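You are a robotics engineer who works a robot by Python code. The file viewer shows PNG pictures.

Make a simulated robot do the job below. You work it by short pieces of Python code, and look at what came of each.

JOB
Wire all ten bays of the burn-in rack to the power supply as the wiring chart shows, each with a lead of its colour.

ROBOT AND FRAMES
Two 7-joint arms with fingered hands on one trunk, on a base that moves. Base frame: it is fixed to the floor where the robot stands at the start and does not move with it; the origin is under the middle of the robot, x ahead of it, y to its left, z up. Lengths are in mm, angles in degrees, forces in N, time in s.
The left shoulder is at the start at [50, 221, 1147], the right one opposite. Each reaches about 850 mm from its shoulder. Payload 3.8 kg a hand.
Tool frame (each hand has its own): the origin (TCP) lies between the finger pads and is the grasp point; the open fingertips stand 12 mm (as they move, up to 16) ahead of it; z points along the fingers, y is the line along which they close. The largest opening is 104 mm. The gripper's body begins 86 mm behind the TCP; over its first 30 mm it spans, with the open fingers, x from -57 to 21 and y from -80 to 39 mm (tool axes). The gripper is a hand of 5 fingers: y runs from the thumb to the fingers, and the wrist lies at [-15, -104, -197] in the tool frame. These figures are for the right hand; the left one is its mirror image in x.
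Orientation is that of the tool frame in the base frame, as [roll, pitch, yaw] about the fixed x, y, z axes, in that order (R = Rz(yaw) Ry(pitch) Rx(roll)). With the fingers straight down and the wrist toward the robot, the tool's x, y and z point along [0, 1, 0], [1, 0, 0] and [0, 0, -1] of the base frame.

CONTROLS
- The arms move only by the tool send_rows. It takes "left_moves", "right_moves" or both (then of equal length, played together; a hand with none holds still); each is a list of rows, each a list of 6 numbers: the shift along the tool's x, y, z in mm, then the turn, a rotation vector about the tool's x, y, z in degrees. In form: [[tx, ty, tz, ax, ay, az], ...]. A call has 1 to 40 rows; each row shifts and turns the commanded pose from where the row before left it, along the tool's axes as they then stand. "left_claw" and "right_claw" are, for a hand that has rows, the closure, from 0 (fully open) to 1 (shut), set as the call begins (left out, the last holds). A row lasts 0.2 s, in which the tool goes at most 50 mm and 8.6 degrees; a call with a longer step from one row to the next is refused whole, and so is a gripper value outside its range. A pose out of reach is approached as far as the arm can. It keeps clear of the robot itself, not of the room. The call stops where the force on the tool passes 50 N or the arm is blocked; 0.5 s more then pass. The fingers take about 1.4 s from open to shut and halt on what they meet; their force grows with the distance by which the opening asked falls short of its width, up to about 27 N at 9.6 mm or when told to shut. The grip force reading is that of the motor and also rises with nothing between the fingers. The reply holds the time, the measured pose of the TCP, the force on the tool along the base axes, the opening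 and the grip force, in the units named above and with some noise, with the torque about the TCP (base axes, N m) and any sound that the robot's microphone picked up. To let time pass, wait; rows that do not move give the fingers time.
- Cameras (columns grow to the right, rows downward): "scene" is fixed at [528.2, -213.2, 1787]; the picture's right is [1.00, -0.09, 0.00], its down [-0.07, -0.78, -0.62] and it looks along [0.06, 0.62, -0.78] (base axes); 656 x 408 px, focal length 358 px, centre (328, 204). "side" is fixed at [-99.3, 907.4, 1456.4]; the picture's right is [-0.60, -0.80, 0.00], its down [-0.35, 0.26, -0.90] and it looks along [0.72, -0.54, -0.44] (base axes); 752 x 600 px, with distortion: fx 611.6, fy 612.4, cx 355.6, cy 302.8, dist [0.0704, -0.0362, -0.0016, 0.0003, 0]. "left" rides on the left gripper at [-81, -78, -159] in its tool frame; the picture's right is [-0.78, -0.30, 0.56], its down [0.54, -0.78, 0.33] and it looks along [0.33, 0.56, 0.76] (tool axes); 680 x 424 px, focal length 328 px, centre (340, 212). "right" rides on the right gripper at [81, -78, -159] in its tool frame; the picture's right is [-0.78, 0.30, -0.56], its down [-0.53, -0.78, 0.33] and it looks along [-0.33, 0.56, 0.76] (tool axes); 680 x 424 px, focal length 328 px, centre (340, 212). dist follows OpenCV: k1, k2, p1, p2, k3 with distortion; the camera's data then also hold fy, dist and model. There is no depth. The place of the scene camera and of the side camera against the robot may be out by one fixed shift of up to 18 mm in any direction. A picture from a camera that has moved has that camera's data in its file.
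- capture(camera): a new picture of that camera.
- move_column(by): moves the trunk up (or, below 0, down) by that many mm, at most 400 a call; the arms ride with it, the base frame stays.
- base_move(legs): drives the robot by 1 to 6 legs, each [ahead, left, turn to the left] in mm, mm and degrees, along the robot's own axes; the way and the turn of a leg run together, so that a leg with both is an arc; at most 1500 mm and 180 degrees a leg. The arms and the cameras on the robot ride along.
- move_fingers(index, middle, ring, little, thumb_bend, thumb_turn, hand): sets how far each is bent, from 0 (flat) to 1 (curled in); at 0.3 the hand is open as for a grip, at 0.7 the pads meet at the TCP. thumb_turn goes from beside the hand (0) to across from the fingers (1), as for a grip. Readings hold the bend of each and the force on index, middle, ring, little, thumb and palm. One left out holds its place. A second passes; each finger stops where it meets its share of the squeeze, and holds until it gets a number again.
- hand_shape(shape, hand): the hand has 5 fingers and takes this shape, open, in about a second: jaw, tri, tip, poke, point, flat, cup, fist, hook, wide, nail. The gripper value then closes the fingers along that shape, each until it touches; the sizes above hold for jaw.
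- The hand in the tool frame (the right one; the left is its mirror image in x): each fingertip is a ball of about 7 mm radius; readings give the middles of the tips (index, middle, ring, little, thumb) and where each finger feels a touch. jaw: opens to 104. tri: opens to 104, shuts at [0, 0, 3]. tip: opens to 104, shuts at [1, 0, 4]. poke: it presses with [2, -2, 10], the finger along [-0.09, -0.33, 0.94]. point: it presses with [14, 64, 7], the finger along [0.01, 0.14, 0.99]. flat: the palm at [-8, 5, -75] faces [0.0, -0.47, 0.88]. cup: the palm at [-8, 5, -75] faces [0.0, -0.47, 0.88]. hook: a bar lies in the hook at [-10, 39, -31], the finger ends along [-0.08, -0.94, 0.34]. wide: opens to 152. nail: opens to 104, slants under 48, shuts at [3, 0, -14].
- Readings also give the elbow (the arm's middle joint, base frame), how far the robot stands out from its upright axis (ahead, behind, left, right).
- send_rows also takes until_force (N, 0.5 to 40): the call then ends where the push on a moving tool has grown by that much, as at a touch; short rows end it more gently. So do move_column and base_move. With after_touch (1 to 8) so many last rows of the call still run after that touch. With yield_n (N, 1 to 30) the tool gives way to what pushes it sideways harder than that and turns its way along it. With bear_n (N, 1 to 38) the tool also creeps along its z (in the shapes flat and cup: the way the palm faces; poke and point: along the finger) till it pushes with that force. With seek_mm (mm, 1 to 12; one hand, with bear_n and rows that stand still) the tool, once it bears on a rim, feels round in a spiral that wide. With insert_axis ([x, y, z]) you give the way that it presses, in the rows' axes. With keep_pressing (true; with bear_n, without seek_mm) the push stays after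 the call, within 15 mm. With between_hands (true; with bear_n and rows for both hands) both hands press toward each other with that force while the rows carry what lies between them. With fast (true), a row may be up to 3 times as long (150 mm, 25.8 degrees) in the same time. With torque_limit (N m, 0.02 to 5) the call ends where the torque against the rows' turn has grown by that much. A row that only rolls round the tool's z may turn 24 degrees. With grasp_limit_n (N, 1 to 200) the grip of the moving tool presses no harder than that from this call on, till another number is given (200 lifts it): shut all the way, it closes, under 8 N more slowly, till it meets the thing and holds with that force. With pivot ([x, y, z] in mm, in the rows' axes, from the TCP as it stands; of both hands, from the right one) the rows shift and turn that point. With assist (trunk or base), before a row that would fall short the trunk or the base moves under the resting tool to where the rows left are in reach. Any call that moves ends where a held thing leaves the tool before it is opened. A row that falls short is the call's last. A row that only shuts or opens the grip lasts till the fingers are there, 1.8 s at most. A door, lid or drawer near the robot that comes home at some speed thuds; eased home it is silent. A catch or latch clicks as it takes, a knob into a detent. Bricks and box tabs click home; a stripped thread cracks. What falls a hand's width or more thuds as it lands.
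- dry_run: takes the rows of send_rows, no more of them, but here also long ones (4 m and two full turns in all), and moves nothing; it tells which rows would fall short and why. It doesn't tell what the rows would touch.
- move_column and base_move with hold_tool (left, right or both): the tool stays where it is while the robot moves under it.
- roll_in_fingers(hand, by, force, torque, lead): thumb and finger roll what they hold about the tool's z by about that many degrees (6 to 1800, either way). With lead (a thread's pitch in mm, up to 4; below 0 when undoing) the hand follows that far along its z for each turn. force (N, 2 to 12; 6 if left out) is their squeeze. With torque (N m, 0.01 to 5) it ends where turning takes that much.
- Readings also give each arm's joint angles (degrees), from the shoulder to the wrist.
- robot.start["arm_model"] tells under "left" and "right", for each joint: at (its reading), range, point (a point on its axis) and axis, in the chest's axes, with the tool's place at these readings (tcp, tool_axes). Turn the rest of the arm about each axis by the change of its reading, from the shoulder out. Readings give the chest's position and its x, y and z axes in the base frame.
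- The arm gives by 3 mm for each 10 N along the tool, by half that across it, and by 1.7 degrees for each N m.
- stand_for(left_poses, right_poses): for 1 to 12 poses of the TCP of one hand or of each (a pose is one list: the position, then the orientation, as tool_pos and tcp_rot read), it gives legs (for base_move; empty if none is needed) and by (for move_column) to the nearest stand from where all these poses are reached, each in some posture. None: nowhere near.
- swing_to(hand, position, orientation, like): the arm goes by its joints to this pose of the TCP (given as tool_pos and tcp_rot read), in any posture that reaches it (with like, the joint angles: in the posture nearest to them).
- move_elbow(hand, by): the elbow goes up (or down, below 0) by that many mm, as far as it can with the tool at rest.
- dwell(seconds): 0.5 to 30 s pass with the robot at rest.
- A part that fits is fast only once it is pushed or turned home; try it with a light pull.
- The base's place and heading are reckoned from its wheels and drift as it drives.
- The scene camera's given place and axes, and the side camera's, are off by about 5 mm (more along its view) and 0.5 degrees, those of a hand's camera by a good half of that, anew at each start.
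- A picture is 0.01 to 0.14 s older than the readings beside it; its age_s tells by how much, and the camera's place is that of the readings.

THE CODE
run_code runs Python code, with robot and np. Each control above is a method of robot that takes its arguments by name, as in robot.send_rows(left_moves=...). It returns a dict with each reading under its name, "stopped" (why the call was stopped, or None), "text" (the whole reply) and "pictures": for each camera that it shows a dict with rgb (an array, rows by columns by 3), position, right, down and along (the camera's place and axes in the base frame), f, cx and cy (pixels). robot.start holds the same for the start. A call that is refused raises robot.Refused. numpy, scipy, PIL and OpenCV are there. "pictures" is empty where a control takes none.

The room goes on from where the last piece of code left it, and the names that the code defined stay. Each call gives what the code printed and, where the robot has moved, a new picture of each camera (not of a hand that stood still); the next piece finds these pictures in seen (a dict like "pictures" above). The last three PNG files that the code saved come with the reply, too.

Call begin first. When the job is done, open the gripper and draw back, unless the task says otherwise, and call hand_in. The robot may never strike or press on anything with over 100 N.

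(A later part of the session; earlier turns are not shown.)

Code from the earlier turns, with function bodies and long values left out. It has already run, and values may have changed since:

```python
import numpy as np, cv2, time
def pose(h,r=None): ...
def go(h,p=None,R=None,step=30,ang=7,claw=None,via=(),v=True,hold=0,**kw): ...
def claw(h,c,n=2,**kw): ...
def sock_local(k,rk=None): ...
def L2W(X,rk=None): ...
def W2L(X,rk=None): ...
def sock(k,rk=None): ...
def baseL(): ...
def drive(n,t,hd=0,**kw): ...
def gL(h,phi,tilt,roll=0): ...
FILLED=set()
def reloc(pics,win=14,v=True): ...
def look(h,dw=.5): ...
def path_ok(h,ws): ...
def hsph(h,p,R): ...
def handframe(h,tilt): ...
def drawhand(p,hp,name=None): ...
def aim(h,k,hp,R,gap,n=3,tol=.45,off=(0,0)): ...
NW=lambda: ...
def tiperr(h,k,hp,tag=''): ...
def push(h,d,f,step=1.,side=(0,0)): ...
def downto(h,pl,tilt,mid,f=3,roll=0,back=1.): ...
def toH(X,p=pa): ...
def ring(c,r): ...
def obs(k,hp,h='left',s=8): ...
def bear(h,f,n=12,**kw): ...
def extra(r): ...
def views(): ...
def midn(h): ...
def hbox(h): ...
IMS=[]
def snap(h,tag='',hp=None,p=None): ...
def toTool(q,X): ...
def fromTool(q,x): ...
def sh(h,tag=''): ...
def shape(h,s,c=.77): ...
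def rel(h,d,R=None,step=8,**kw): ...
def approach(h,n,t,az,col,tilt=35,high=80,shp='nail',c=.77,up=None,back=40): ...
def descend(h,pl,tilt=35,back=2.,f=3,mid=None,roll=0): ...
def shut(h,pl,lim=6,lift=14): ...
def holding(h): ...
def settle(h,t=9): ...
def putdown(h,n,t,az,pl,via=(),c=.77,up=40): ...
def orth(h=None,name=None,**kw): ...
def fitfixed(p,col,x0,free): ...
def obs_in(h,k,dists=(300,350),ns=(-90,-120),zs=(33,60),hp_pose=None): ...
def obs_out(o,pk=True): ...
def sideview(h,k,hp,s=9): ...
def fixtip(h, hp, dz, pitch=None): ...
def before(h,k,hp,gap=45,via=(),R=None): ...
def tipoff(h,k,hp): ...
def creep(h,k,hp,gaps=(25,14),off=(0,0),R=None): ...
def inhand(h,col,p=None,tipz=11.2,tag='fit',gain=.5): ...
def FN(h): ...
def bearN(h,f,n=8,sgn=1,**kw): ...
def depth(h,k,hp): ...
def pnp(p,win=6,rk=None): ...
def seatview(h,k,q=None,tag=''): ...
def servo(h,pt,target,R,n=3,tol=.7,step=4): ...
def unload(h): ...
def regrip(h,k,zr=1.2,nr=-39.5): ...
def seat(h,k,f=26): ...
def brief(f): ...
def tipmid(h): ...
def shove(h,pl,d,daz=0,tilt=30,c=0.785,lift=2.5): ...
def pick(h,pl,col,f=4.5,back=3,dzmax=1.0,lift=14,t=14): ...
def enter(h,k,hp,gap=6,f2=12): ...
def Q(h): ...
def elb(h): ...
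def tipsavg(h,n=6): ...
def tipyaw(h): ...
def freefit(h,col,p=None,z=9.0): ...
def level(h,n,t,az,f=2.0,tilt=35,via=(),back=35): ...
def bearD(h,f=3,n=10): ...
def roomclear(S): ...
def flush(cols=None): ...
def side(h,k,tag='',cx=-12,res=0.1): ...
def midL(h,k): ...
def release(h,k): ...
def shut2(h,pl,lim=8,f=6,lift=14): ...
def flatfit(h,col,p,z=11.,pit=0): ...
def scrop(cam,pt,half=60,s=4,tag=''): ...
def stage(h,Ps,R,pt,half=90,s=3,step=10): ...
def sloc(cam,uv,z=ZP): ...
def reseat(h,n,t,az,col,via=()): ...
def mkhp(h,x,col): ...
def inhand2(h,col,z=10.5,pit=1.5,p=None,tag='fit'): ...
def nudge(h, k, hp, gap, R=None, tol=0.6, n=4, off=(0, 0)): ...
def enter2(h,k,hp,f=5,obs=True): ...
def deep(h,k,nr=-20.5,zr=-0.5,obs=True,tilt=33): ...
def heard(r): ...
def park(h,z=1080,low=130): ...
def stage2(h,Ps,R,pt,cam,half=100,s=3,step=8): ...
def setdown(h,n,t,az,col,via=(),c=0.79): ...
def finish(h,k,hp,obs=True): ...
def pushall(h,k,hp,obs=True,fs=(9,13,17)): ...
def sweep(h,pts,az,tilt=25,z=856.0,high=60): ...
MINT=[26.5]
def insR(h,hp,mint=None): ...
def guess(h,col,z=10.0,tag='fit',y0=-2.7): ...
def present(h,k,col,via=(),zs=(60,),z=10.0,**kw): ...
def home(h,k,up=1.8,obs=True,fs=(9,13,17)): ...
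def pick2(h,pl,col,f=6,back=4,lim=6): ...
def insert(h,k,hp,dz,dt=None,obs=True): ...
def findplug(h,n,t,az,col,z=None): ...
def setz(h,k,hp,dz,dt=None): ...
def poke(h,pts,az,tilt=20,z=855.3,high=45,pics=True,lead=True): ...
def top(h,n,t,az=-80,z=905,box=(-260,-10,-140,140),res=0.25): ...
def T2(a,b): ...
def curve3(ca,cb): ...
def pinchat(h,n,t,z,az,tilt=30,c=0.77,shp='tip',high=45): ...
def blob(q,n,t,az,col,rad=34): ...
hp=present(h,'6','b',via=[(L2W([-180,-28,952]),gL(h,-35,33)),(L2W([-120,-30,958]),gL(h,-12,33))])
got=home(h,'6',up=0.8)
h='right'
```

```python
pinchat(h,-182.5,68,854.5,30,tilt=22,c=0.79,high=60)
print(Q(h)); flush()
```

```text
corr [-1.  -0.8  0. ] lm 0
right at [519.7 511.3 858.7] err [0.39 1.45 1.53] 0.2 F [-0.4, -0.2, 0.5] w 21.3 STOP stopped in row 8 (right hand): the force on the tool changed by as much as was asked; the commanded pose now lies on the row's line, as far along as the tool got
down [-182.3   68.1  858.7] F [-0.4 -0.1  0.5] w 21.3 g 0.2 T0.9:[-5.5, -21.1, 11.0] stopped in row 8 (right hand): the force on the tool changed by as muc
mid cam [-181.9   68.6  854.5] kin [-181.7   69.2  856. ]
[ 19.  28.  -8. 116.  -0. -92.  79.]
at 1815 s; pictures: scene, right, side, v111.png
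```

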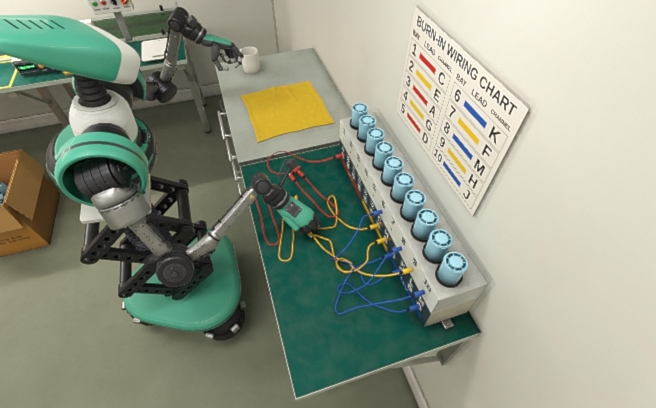

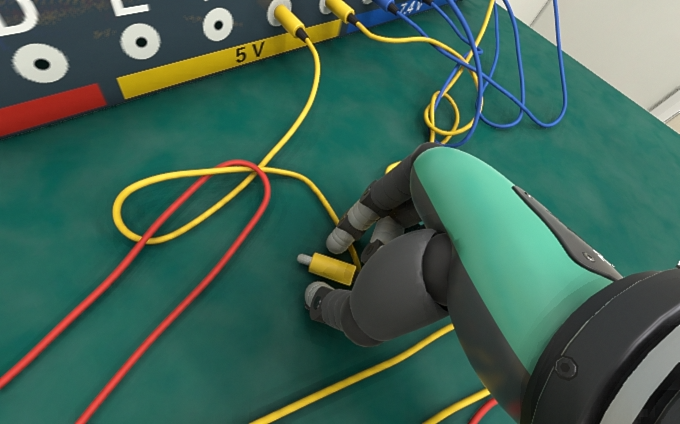

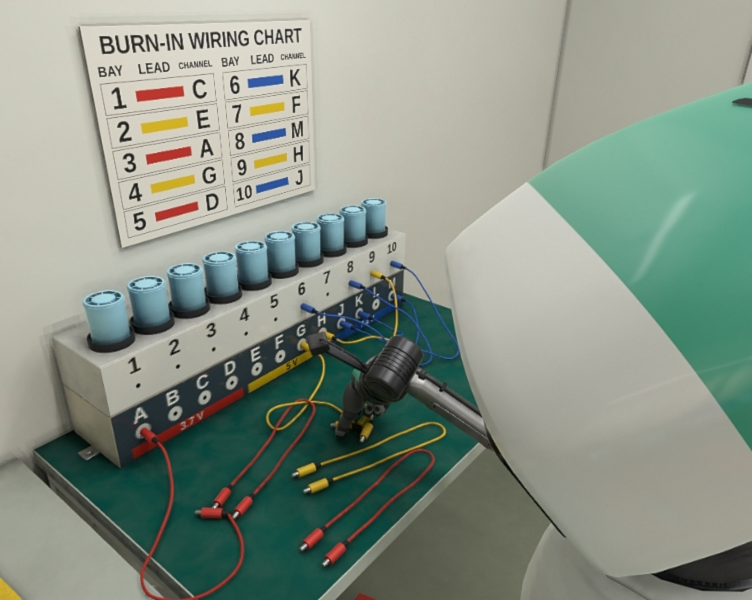

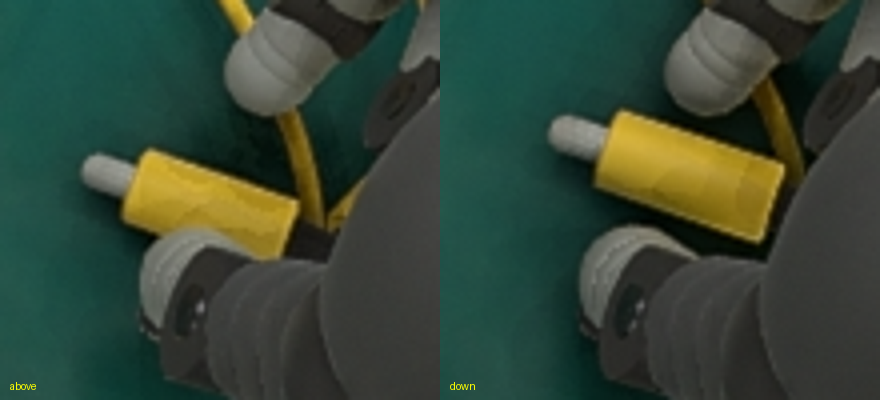

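```python
def slide(h,pts,tilt=22,lift=3,c=0.785,lim=4):
    """pinch what lies between the tips, carry it just over the mat through pts=[(n,t,az[,dz])], set down, open"""
    m=tipmid(h)
    claw(h,1,8,grasp_limit_n=lim); sh(h,'shut'); snap(h,'shut')
    p,R=pose(h); z0=(p+R@m)[2]
    rel(h,[0,0,lift],step=2,hold=1)
    ws=[]
    for P in pts:
        R1=gL(h,P[2],tilt); dz=P[3] if len(P)>3 else 0
        ws.append((L2W([P[0],P[1],z0+lift+dz])-R1@m,R1))
    if not path_ok(h,ws): return False
    go(h,*ws[-1],via=ws[:-1],step=4,ang=3,v=False,hold=1); sh(h,'moved'); snap(h,'moved')
    p,R=pose(h)
    go(h,p+[0,0,z0+0.3-(p+R@m)[2]],R,step=1.5,v=False,until_force=2,hold=1); sh(h,'dn')
    claw(h,c,4); snap(h,'open')
    rel(h,[0,0,12],step=3); rel(h,[0,0,24],step=8)
    return True
slide(h,[(-183,85,50),(-187,122,82)])
pl=approach(h,-187,122,82,'y',high=15)
flush()
```

```text
shut [-182.2   68.   858.9] F [ 0.5 -0.3  0.5] w 8.9 g 3.8 I2.6:[1.6, 4.6, 5.1] T3.1:[-0.9, -9.0, 5.3] 
moved [-187.1  121.   861.3] F [ 0.5 -1.2  0.4] w 8.0 g 3.2 I2.7:[0.2, 3.9, 4.6] T2.6:[0.5, -7.4, 4.4] 
dn [-188.1  120.9  860. ] F [ 0.3 -1.  -0.4] w 8.0 g 3.1 I2.9:[-0.4, 3.9, 4.6] T2.7:[0.4, -7.1, 4.1] 
q [ 13.  38.  10. 107.  60. -69.  24.] elbow [-617.  -29.  918.]
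blob [  11.  -186.9  111.    96.9  351.2]
plug not seen
blob [  10.9 -186.9  111.1   97.   353.5]
plug [-186.9  110.6  853. ] az 97.7 lm 12 rep [ 0.7  1.8 -1.5] rms 0.07
at 1834 s; pictures: scene, right, side, v112.png
```

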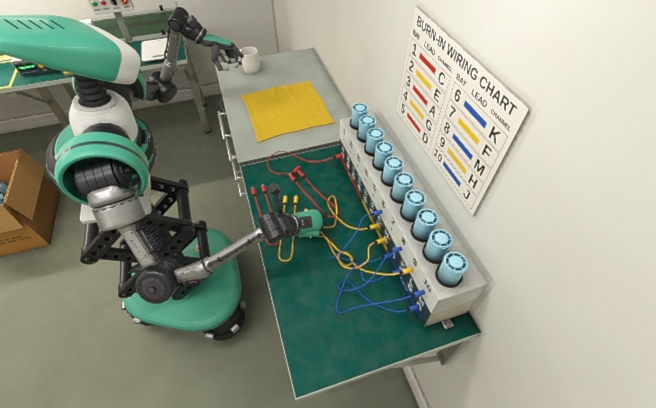

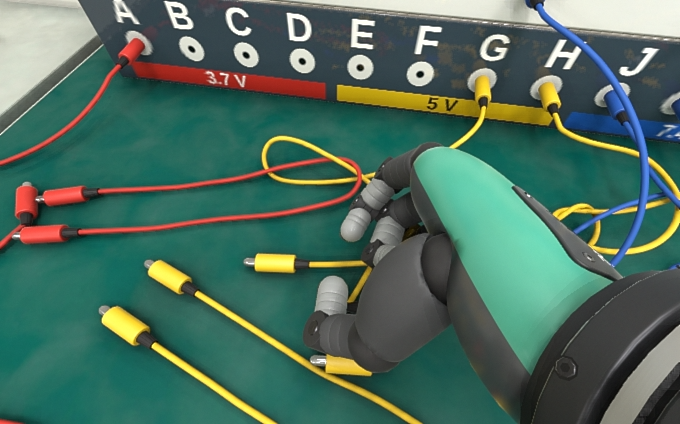

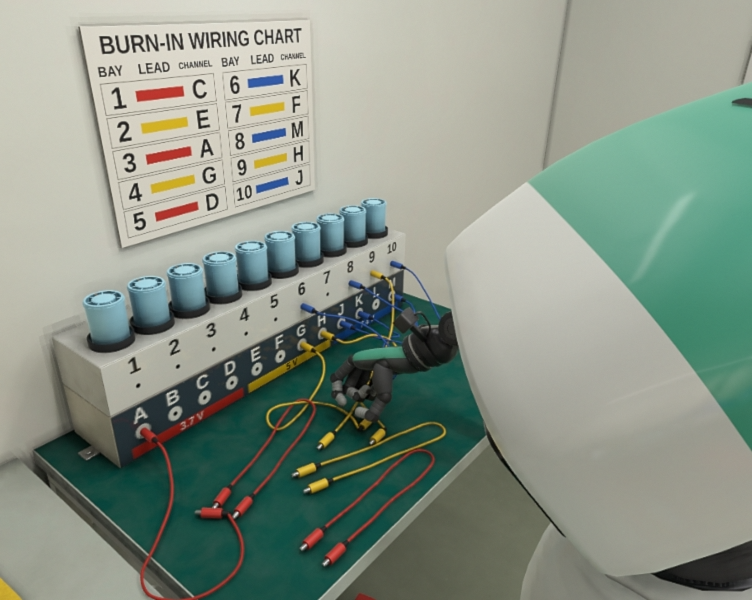

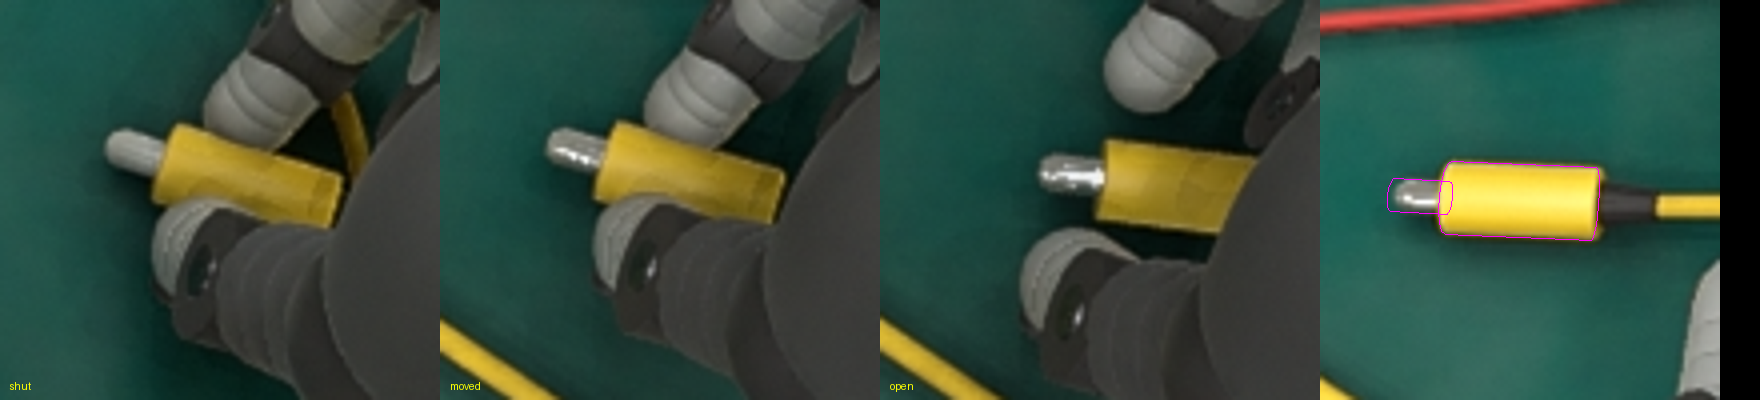

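```python
hp=pick2(h,pl,'y')
flush()
```

```text
down [-186.7  113.1  840.3] F [-0.2  0.8  5.8] w 25.0 g 0.1 R4.2:[-34.1, 23.9, -29.1] L1.9:[-45.4, 11.8, -40.5] 
plug from pinch (along,left,up) [ 4.6 -2.1 -2. ] lm 0 dz -0.5
shut [-186.4  113.1  839.9] F [-0.1  0.1  3.4] w 5.7 g 6.0 I6.2:[3.3, 4.0, -12.3] R0.3:[-34.1, 17.3, -28.2] T6.0:[2.0, -7.4, -13.8] 
lift [-187.9  112.2  851. ] F [ 0.1  0.2 -0.7] w 5.6 g 3.1 I3.1:[1.9, 3.5, -11.8] T3.1:[1.2, -7.4, -12.8] 
   flat yaw 2.3 -> pitch 3.1 w 5.6
inhand [-2.1  2.4 10.   4.6  3.1] tip [19.3  4.2 11.2] 0.197
at 1845 s; pictures: scene, right, side, v113.png
```

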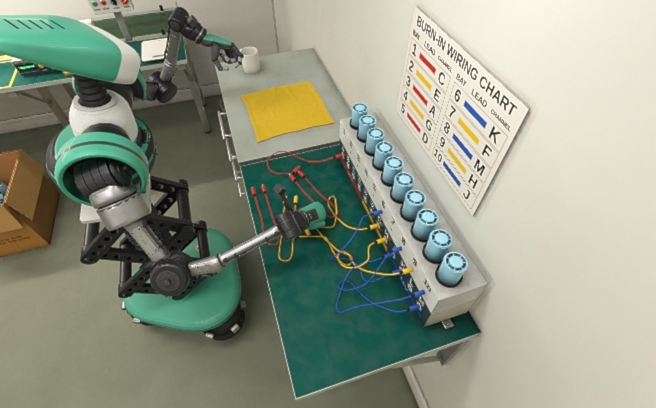

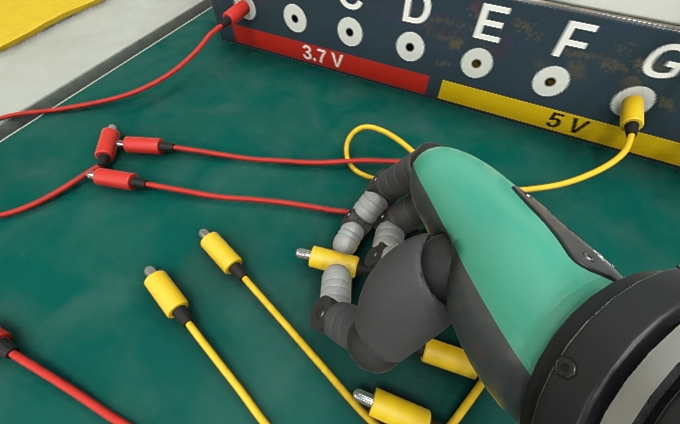

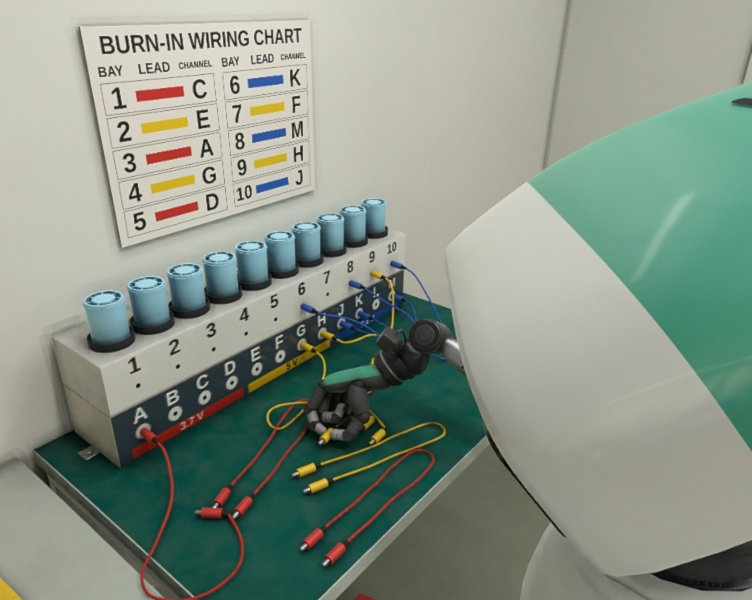

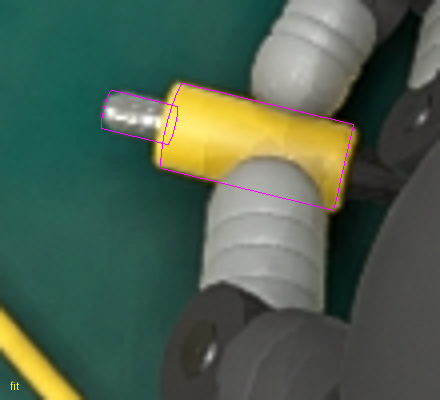

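```python
print(FILLED); brief(roomclear); brief(hsph); brief(insR)
MINT[0]=26.5
R=insR(h,hp); P=sock('F')-R@hp['tip']+NW()*9
S=hsph(h,P,R); L=np.array([W2L(s[:3]) for s in S])
for k in ('6','G'):
    c=sock_local(k)
    d=[min(np.linalg.norm(l-(c+[-x,0,0]))-s[3]-(6.5 if x<27 else 3) for x in range(0,60,3)) for l,s in zip(L,S)]
    i=np.argmin(d); print(k,round(d[i],1),L[i].round(0),S[i][3])
```

```text
{'G', 'A', 'K', '6', 'M', '8', '10', 'J', '9', 'H'}
## roomclear (S)
W2L S None None B2 None 3 B2 B2 [] (1) ->L; np .minimum _rc0 S (1) L None None B2 1 B2 [] 1200 + S None None B2 3 B2 [] - (2) return_val
## hsph (h, p, R)
SPH None None B2 None 3 B2 B2 [] h 'right' bool(==) ?FALSE B0 (1, 1, 1) list_exten jump_forwa B0 (-1, 1, 1) list_exten * ->c; np .c_ p, c R .T @ + SPH None None B2 3 B2 [] B2 [] return_val
## insR (h, hp, mint=None)
hp 'x' [] 3 None binary_sli unpack_seq ->yaw, pit; gL h, yaw unary_nega max mint copy to_bool ?TRUE ; MINT 0 [] 35 pit - 1.5 - (2) (3) return_val
6 6.6 [-68.  14. 943.] 42.0
G 8.6 [-55.  16. 908.] 36.0
at 1845 s; pictures: none, as the robot has not moved
```

```python
hp=present(h,'F','y',via=[(L2W([-183,105,885]),gL(h,92,34)),(L2W([-155,70,893]),gL(h,58,33)),(L2W([-110,35,890]),gL(h,22,33))])
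flush()
```

```text
flat yaw 2.5 -> pitch 2.9 w 5.6
inhand [-2.2  2.4 10.   4.6  2.9] tip [19.2  4.2 11.1] 0.195
before [-64.6  23.1 878.6] F [0. 0. 1.] w 5.3 g 3.8 I2.7:[1.8, 4.5, -11.4] T2.6:[1.2, -6.8, -12.7] 
q [ 46.  14. -12.  80. -24. -94. 105.] elbow [-477.   89.  934.]
   flat yaw 1.5 -> pitch 4.6 w 5.3
inhand [-2.   2.8 10.   4.4  4.6] tip [19.3  4.5 11.7] 0.174
  gap 32 tip [-31.5  -0.9  -0.8] lm 7
  gap 22 tip [-21.9   1.4   0.3] lm 7
 at [-9.6  1.3  0.4] [ 54.  11. -13.  66. -24. -90. 105.] clear 14.0
view [-120.  377.  947.] [ 81.  12. -82.  66. -56.  50. -14.] m 35 cl 45
own lm 9 obs lm 7 tip [-8.1  1.4  0.9] axis [ 1.    0.   -0.03]
at 1868 s; pictures: scene, right, left, side, v114.png
```

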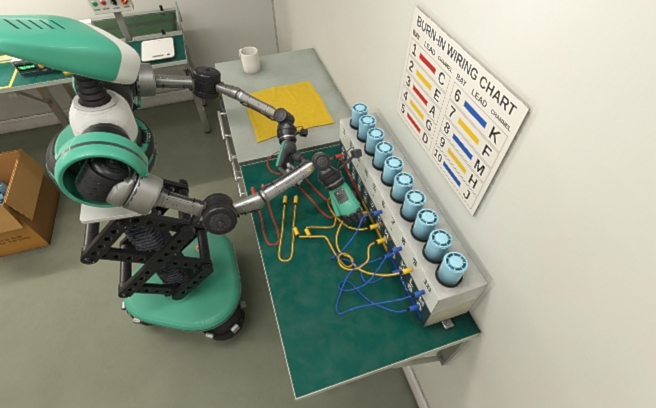

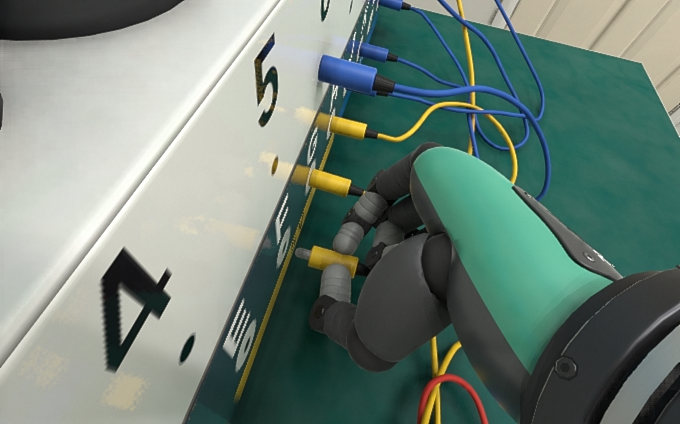

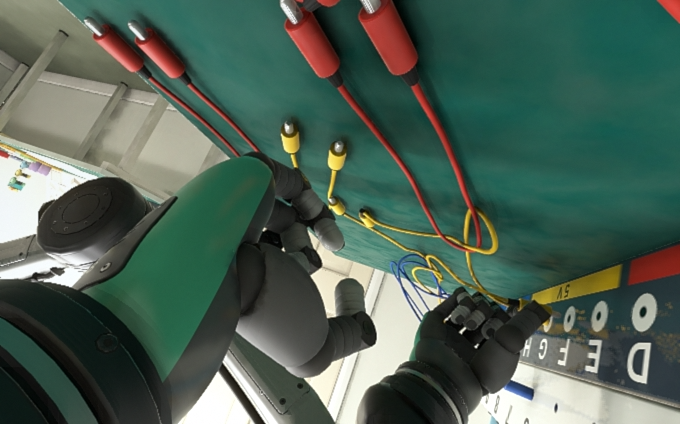

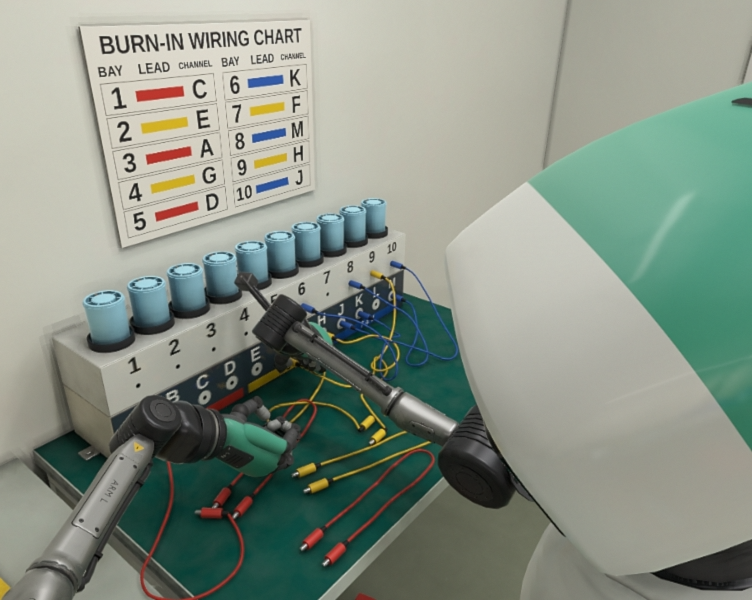

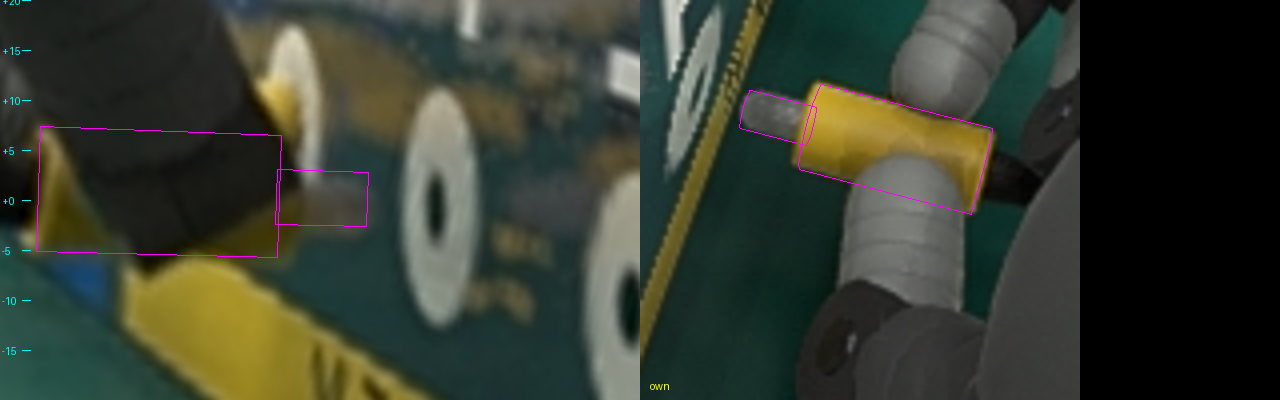

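```python
got=insert(h,'F',hp,-0.3); print(got)
flush()
```

```text
at [-1.3 -0.4  1.5]
mouth [-18.7  25.  877.9] F [-3.1  0.1 -0.6] w 5.2 g 6.1 I5.0:[3.6, 3.8, -11.5] T4.7:[1.7, -6.7, -11.0] 
 depth [ 1.3 -0.8 -0.8]
b5 [-18.4  25.3 878.4] F [-5.2 -1.1 -0.6] w 4.9 g 12.8 I11.6:[6.4, 4.9, -8.3] T10.1:[4.8, -6.5, -10.6] 
 depth [ 1.6 -0.5 -0.3]
b9 [-13.8  25.7 878.9] F [-8.5  2.5 -0.5] w 4.1 g 24.3 I21.1:[2.4, 3.8, -9.6] T22.1:[3.3, -7.2, -9.2] 
 depth [6.2 0.  0.2]
   >> ['heard: snap']
b13 [-11.2  25.4 878.6] F [-8.   0.8 -0.7] w 4.1 g 23.8 I21.0:[2.8, 3.7, -9.9] T21.9:[3.0, -7.6, -9.7] 
 depth [ 8.7 -0.3 -0.1]
firm [ -9.5  26.5 878. ] F [-13.7   2.   -2.6] w 4.1 g 23.9 I21.4:[2.5, 3.9, -8.5] T21.9:[2.8, -6.5, -9.3] 
 depth [10.5  0.8 -0.7]
True
at 1885 s; pictures: scene, right, side, v115.png
```

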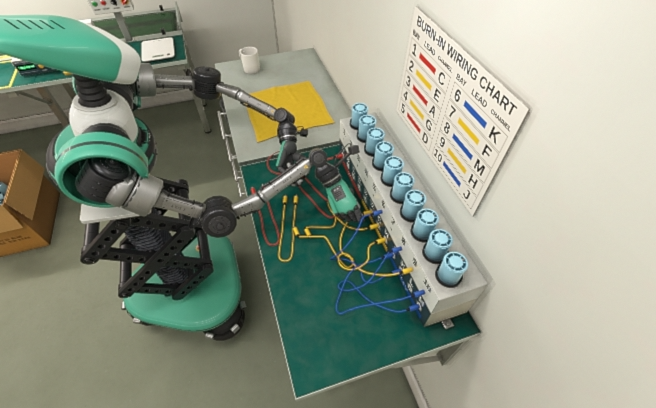

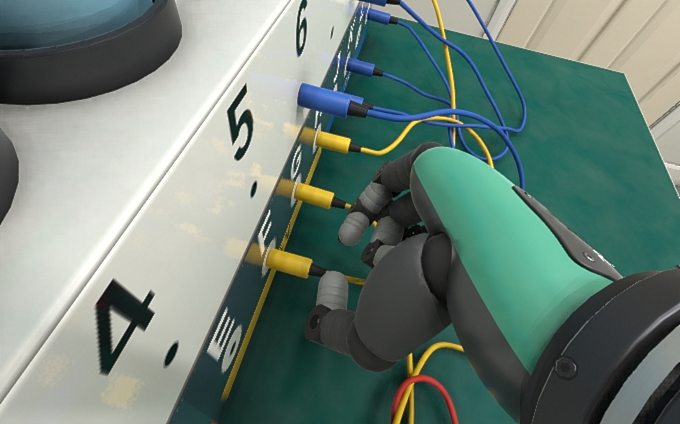

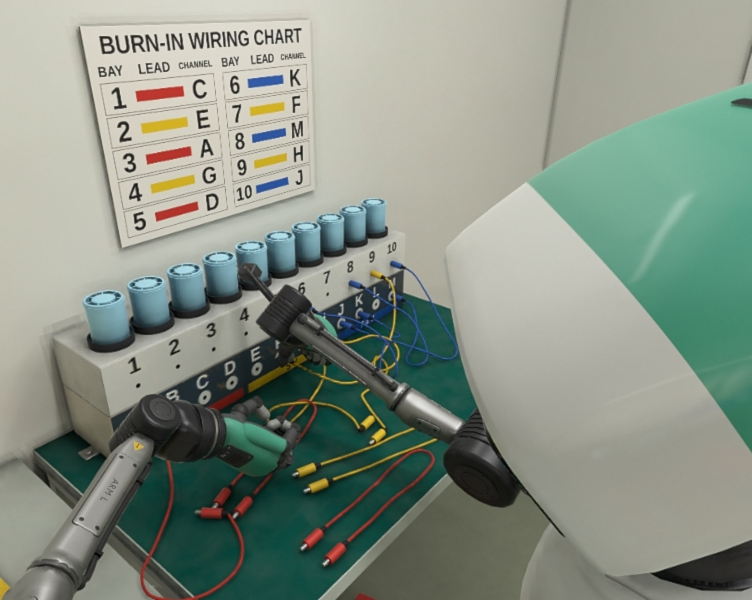

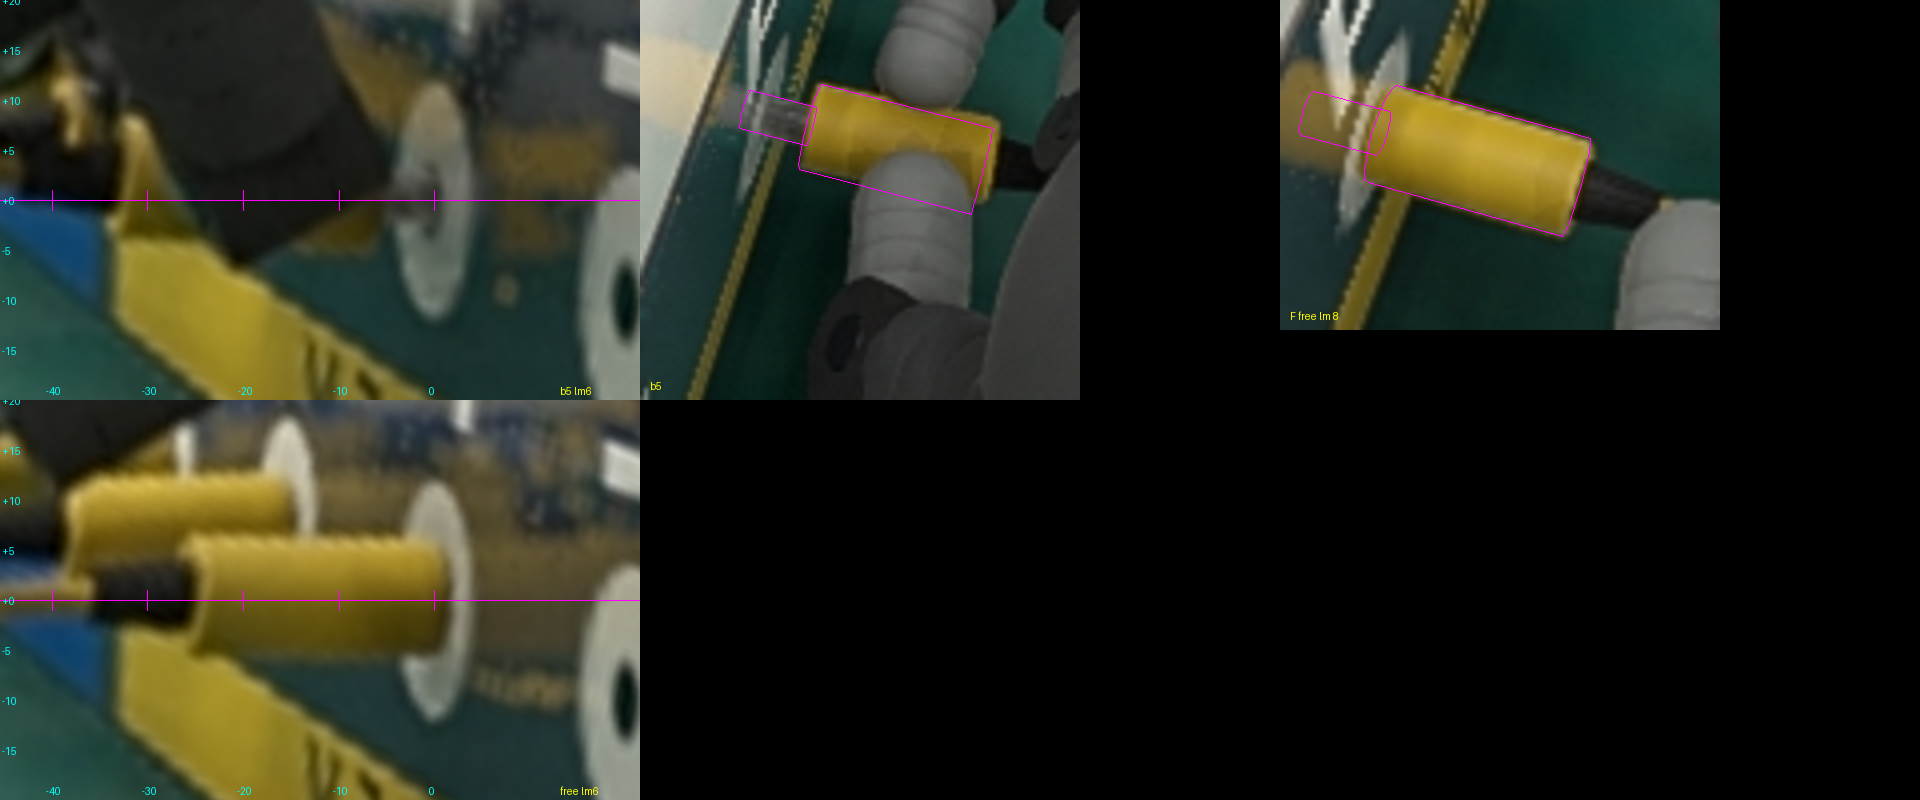

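```python
rel(h,[-55,10,35],step=12)
obs_out('left')
go(h,L2W([-230,40,990]),gL(h,40,35),step=25,v=False)
top(h,-270,-40,75,935,box=(-330,-10,-160,240),res=0.33)
flush()
```

```text
park left None [-1.9, 76.2, 36.0, 134.7, 81.6, -74.1, 64.6]
 q [  30.   44.   18.  135.   64. -105.   55.] [-579.  803.  964.]
at 1899 s; pictures: scene, right, left, side, t116.png
```

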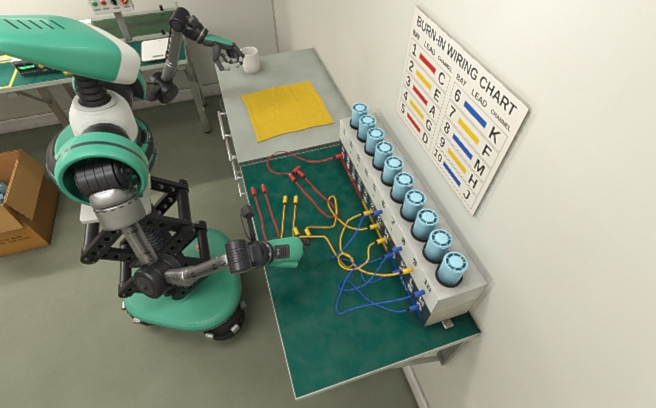

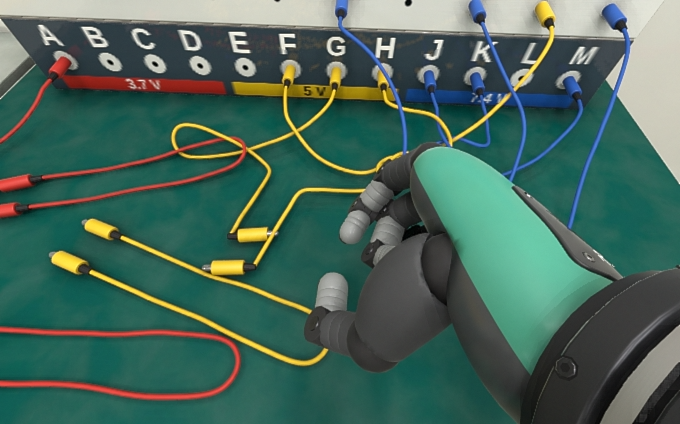

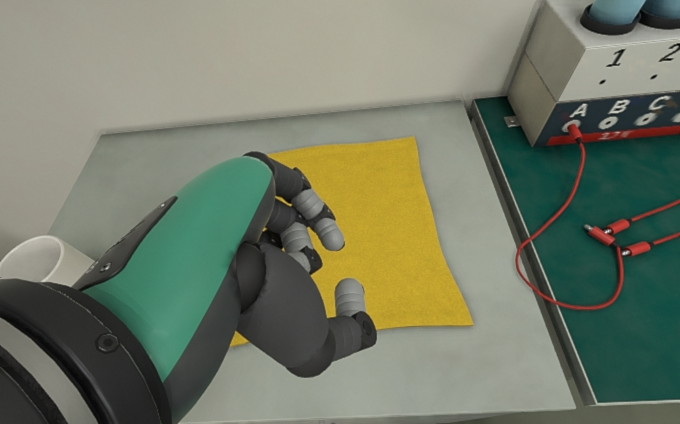

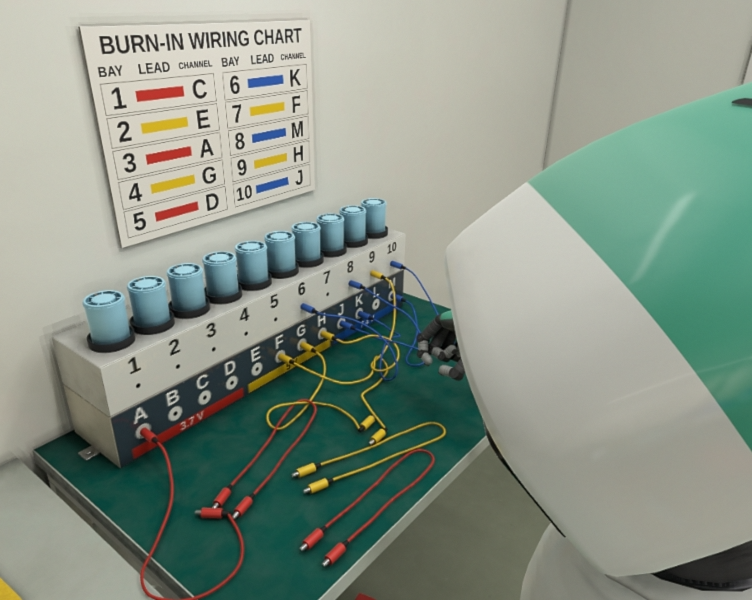

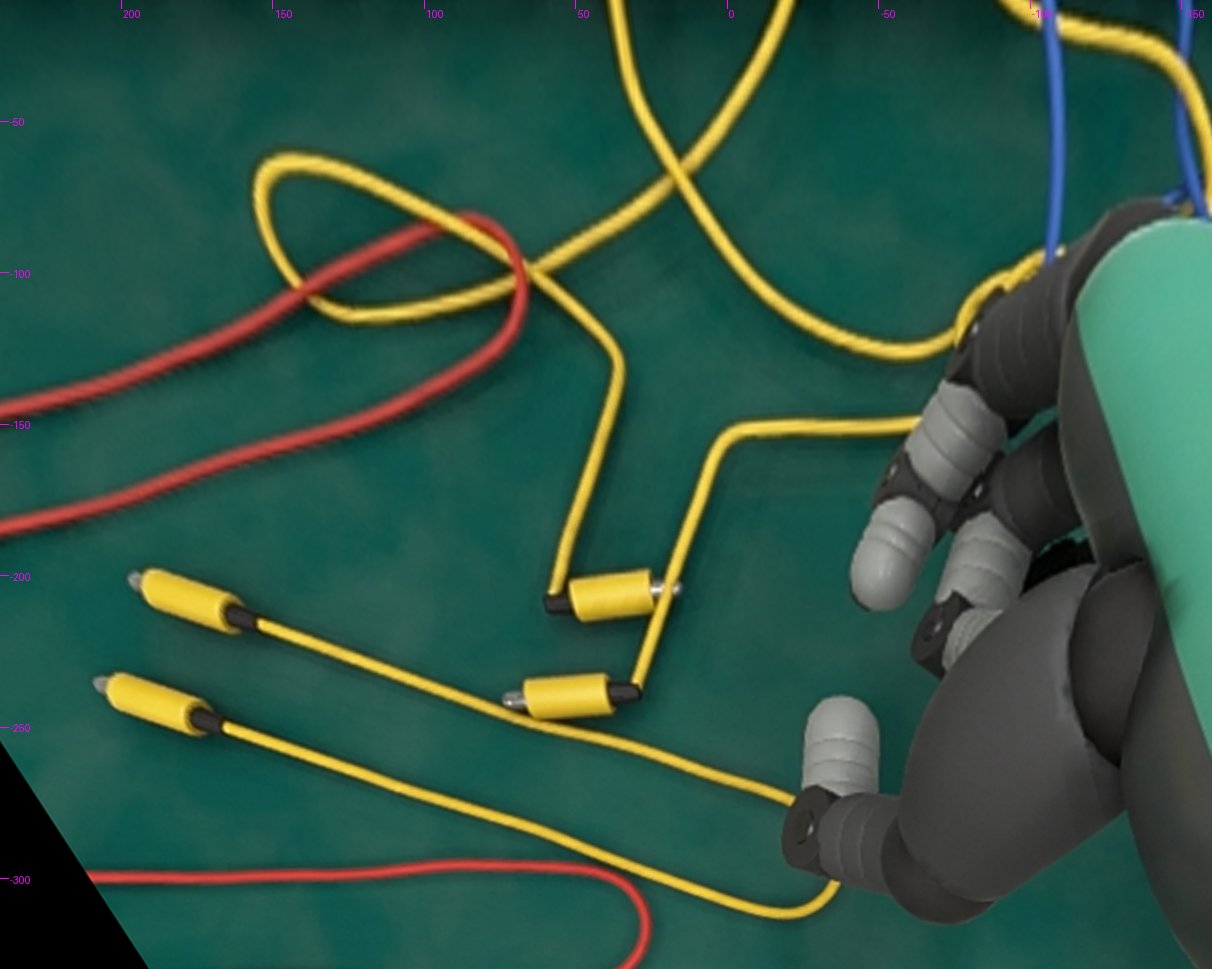

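```python
pinchat(h,-242.5,51,854.5,93,tilt=22,c=0.79,high=60)
flush()
```

```text
corr [-0.4  1.4  0. ] lm 6
down [-243.6   48.   859.2] F [0.  0.3 1.1] w 22.5 g 0.1  
mid cam [-243.9   52.1  855. ] kin [-244.1   49.2  855.8]
at 1909 s; pictures: scene, right, side, v117.png
```

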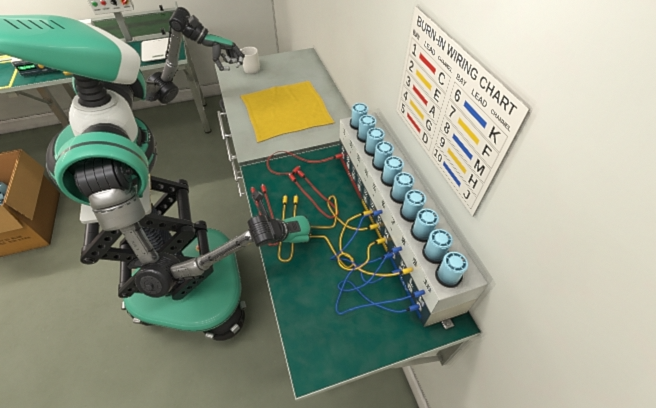

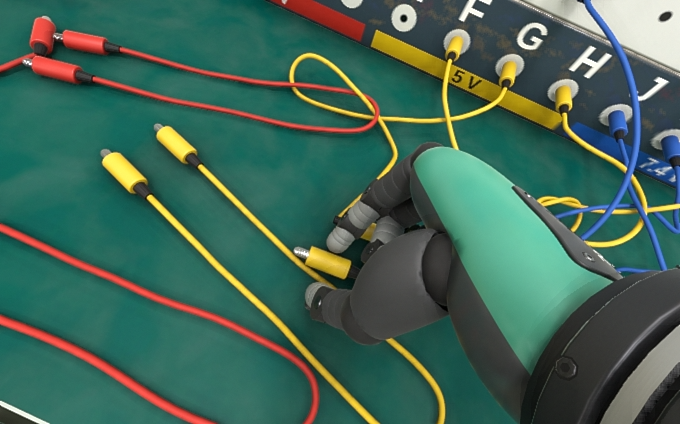

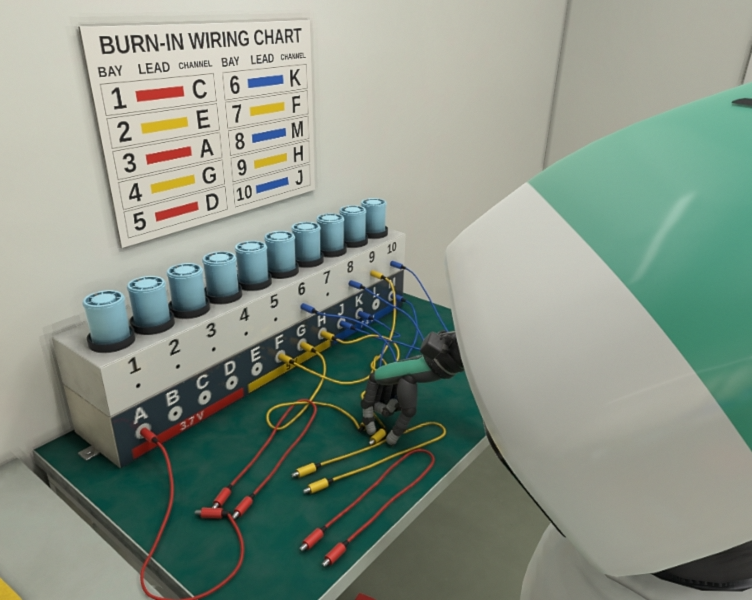

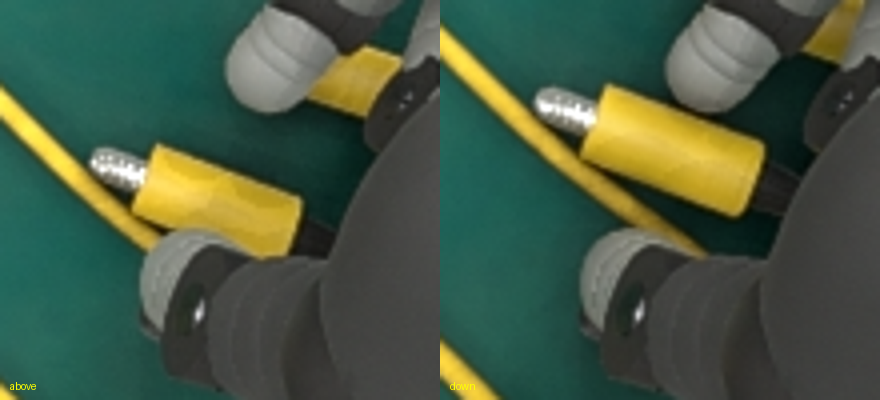

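```python
rel(h,[2.5,0,0.5],step=1.5)
m=tipmid(h)
claw(h,1,8,grasp_limit_n=5); sh(h,'shut'); snap(h,'shut')
p,R=pose(h); z0=(p+R@m)[2]
rel(h,[0,0,14],step=3,hold=1); sh(h,'up'); snap(h,'up')
flush()
```

```text
shut [-240.8   49.6  860.1] F [ 0.7 -1.8  0.8] w 3.0 g 4.7 I5.4:[1.2, 5.8, 6.0] T5.1:[-0.5, -5.2, 5.8] 
right at [470.8 473.4 866.7] err [ 0.5 -1.5 -7.4] 0.5 F [-0.1, 0.4, -0.3] w 0.1 STOP stopped in row 5 (right hand): the held thing left the tool; the commanded pose is now the measured one
up [-240.8   48.   866.7] F [ 0.   0.4 -0.3] w 0.1 g 2.5  stopped in row 5 (right hand): the held thing left the tool; the comma
at 1914 s; pictures: scene, right, side, v118.png
```

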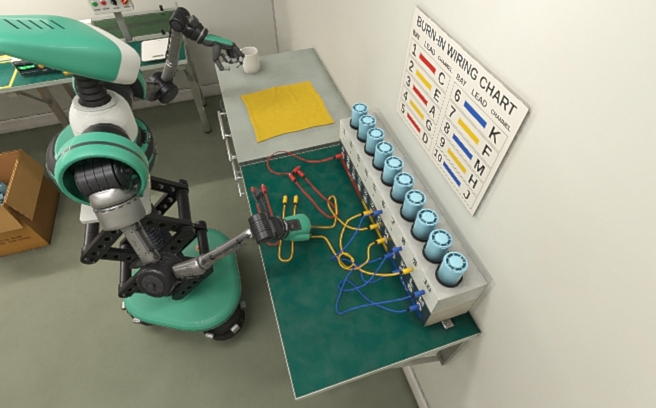

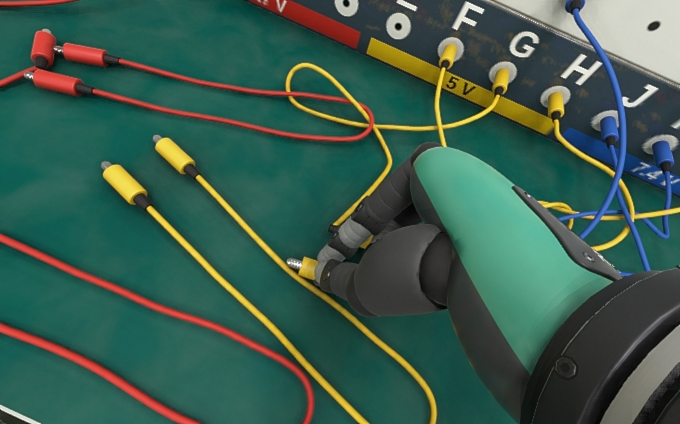

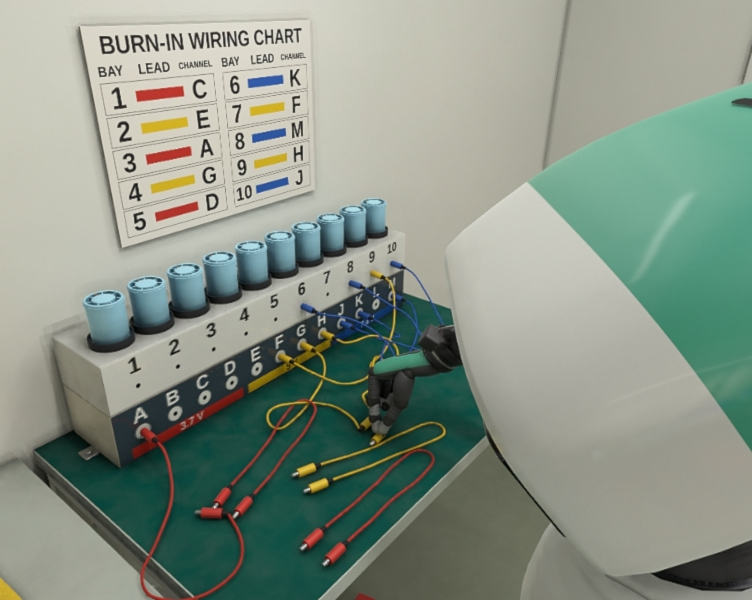

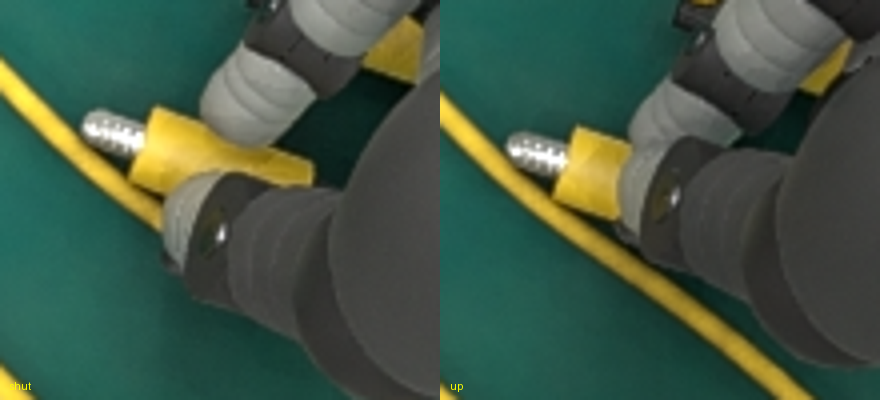

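```python
claw(h,0.79,3)
pinchat(h,-240,51,855.0,90,tilt=22,c=0.79,high=22)
IMS.pop(0)
slide(h,[(-236,30,90),(-232,2,92)],lift=0.6)
top(h,-250,-50,80,905,box=(-300,-130,-60,130),res=0.2)
flush()
```

```text
corr [-0.1  0.8  0. ] lm 6
down [-239.    47.7  859. ] F [-0.9 -0.7  0.4] w 21.4 g 0.1  
mid cam [-238.6   50.8  853.6] kin [-239.4   49.2  855.8]
shut [-238.9   47.7  859.5] F [ 0.3 -0.4  2. ] w 2.6 g 4.4 I5.1:[0.0, 4.5, 5.8] T4.7:[-0.2, -6.9, 5.1] 
moved [-231.9    1.7  860.1] F [-0.1 -1.5  0.4] w 2.4 g 4.4 I3.7:[-0.1, 2.5, 7.3] T4.1:[-1.4, -6.5, 6.6] 
dn [-231.9    1.7  859.9] F [-0.6 -0.6  3.2] w 2.4 g 3.9 I4.4:[-0.4, 2.2, 6.9] T4.8:[-0.6, -7.0, 5.9]
at 1937 s; pictures: scene, right, side, t119.png, v120.png
```

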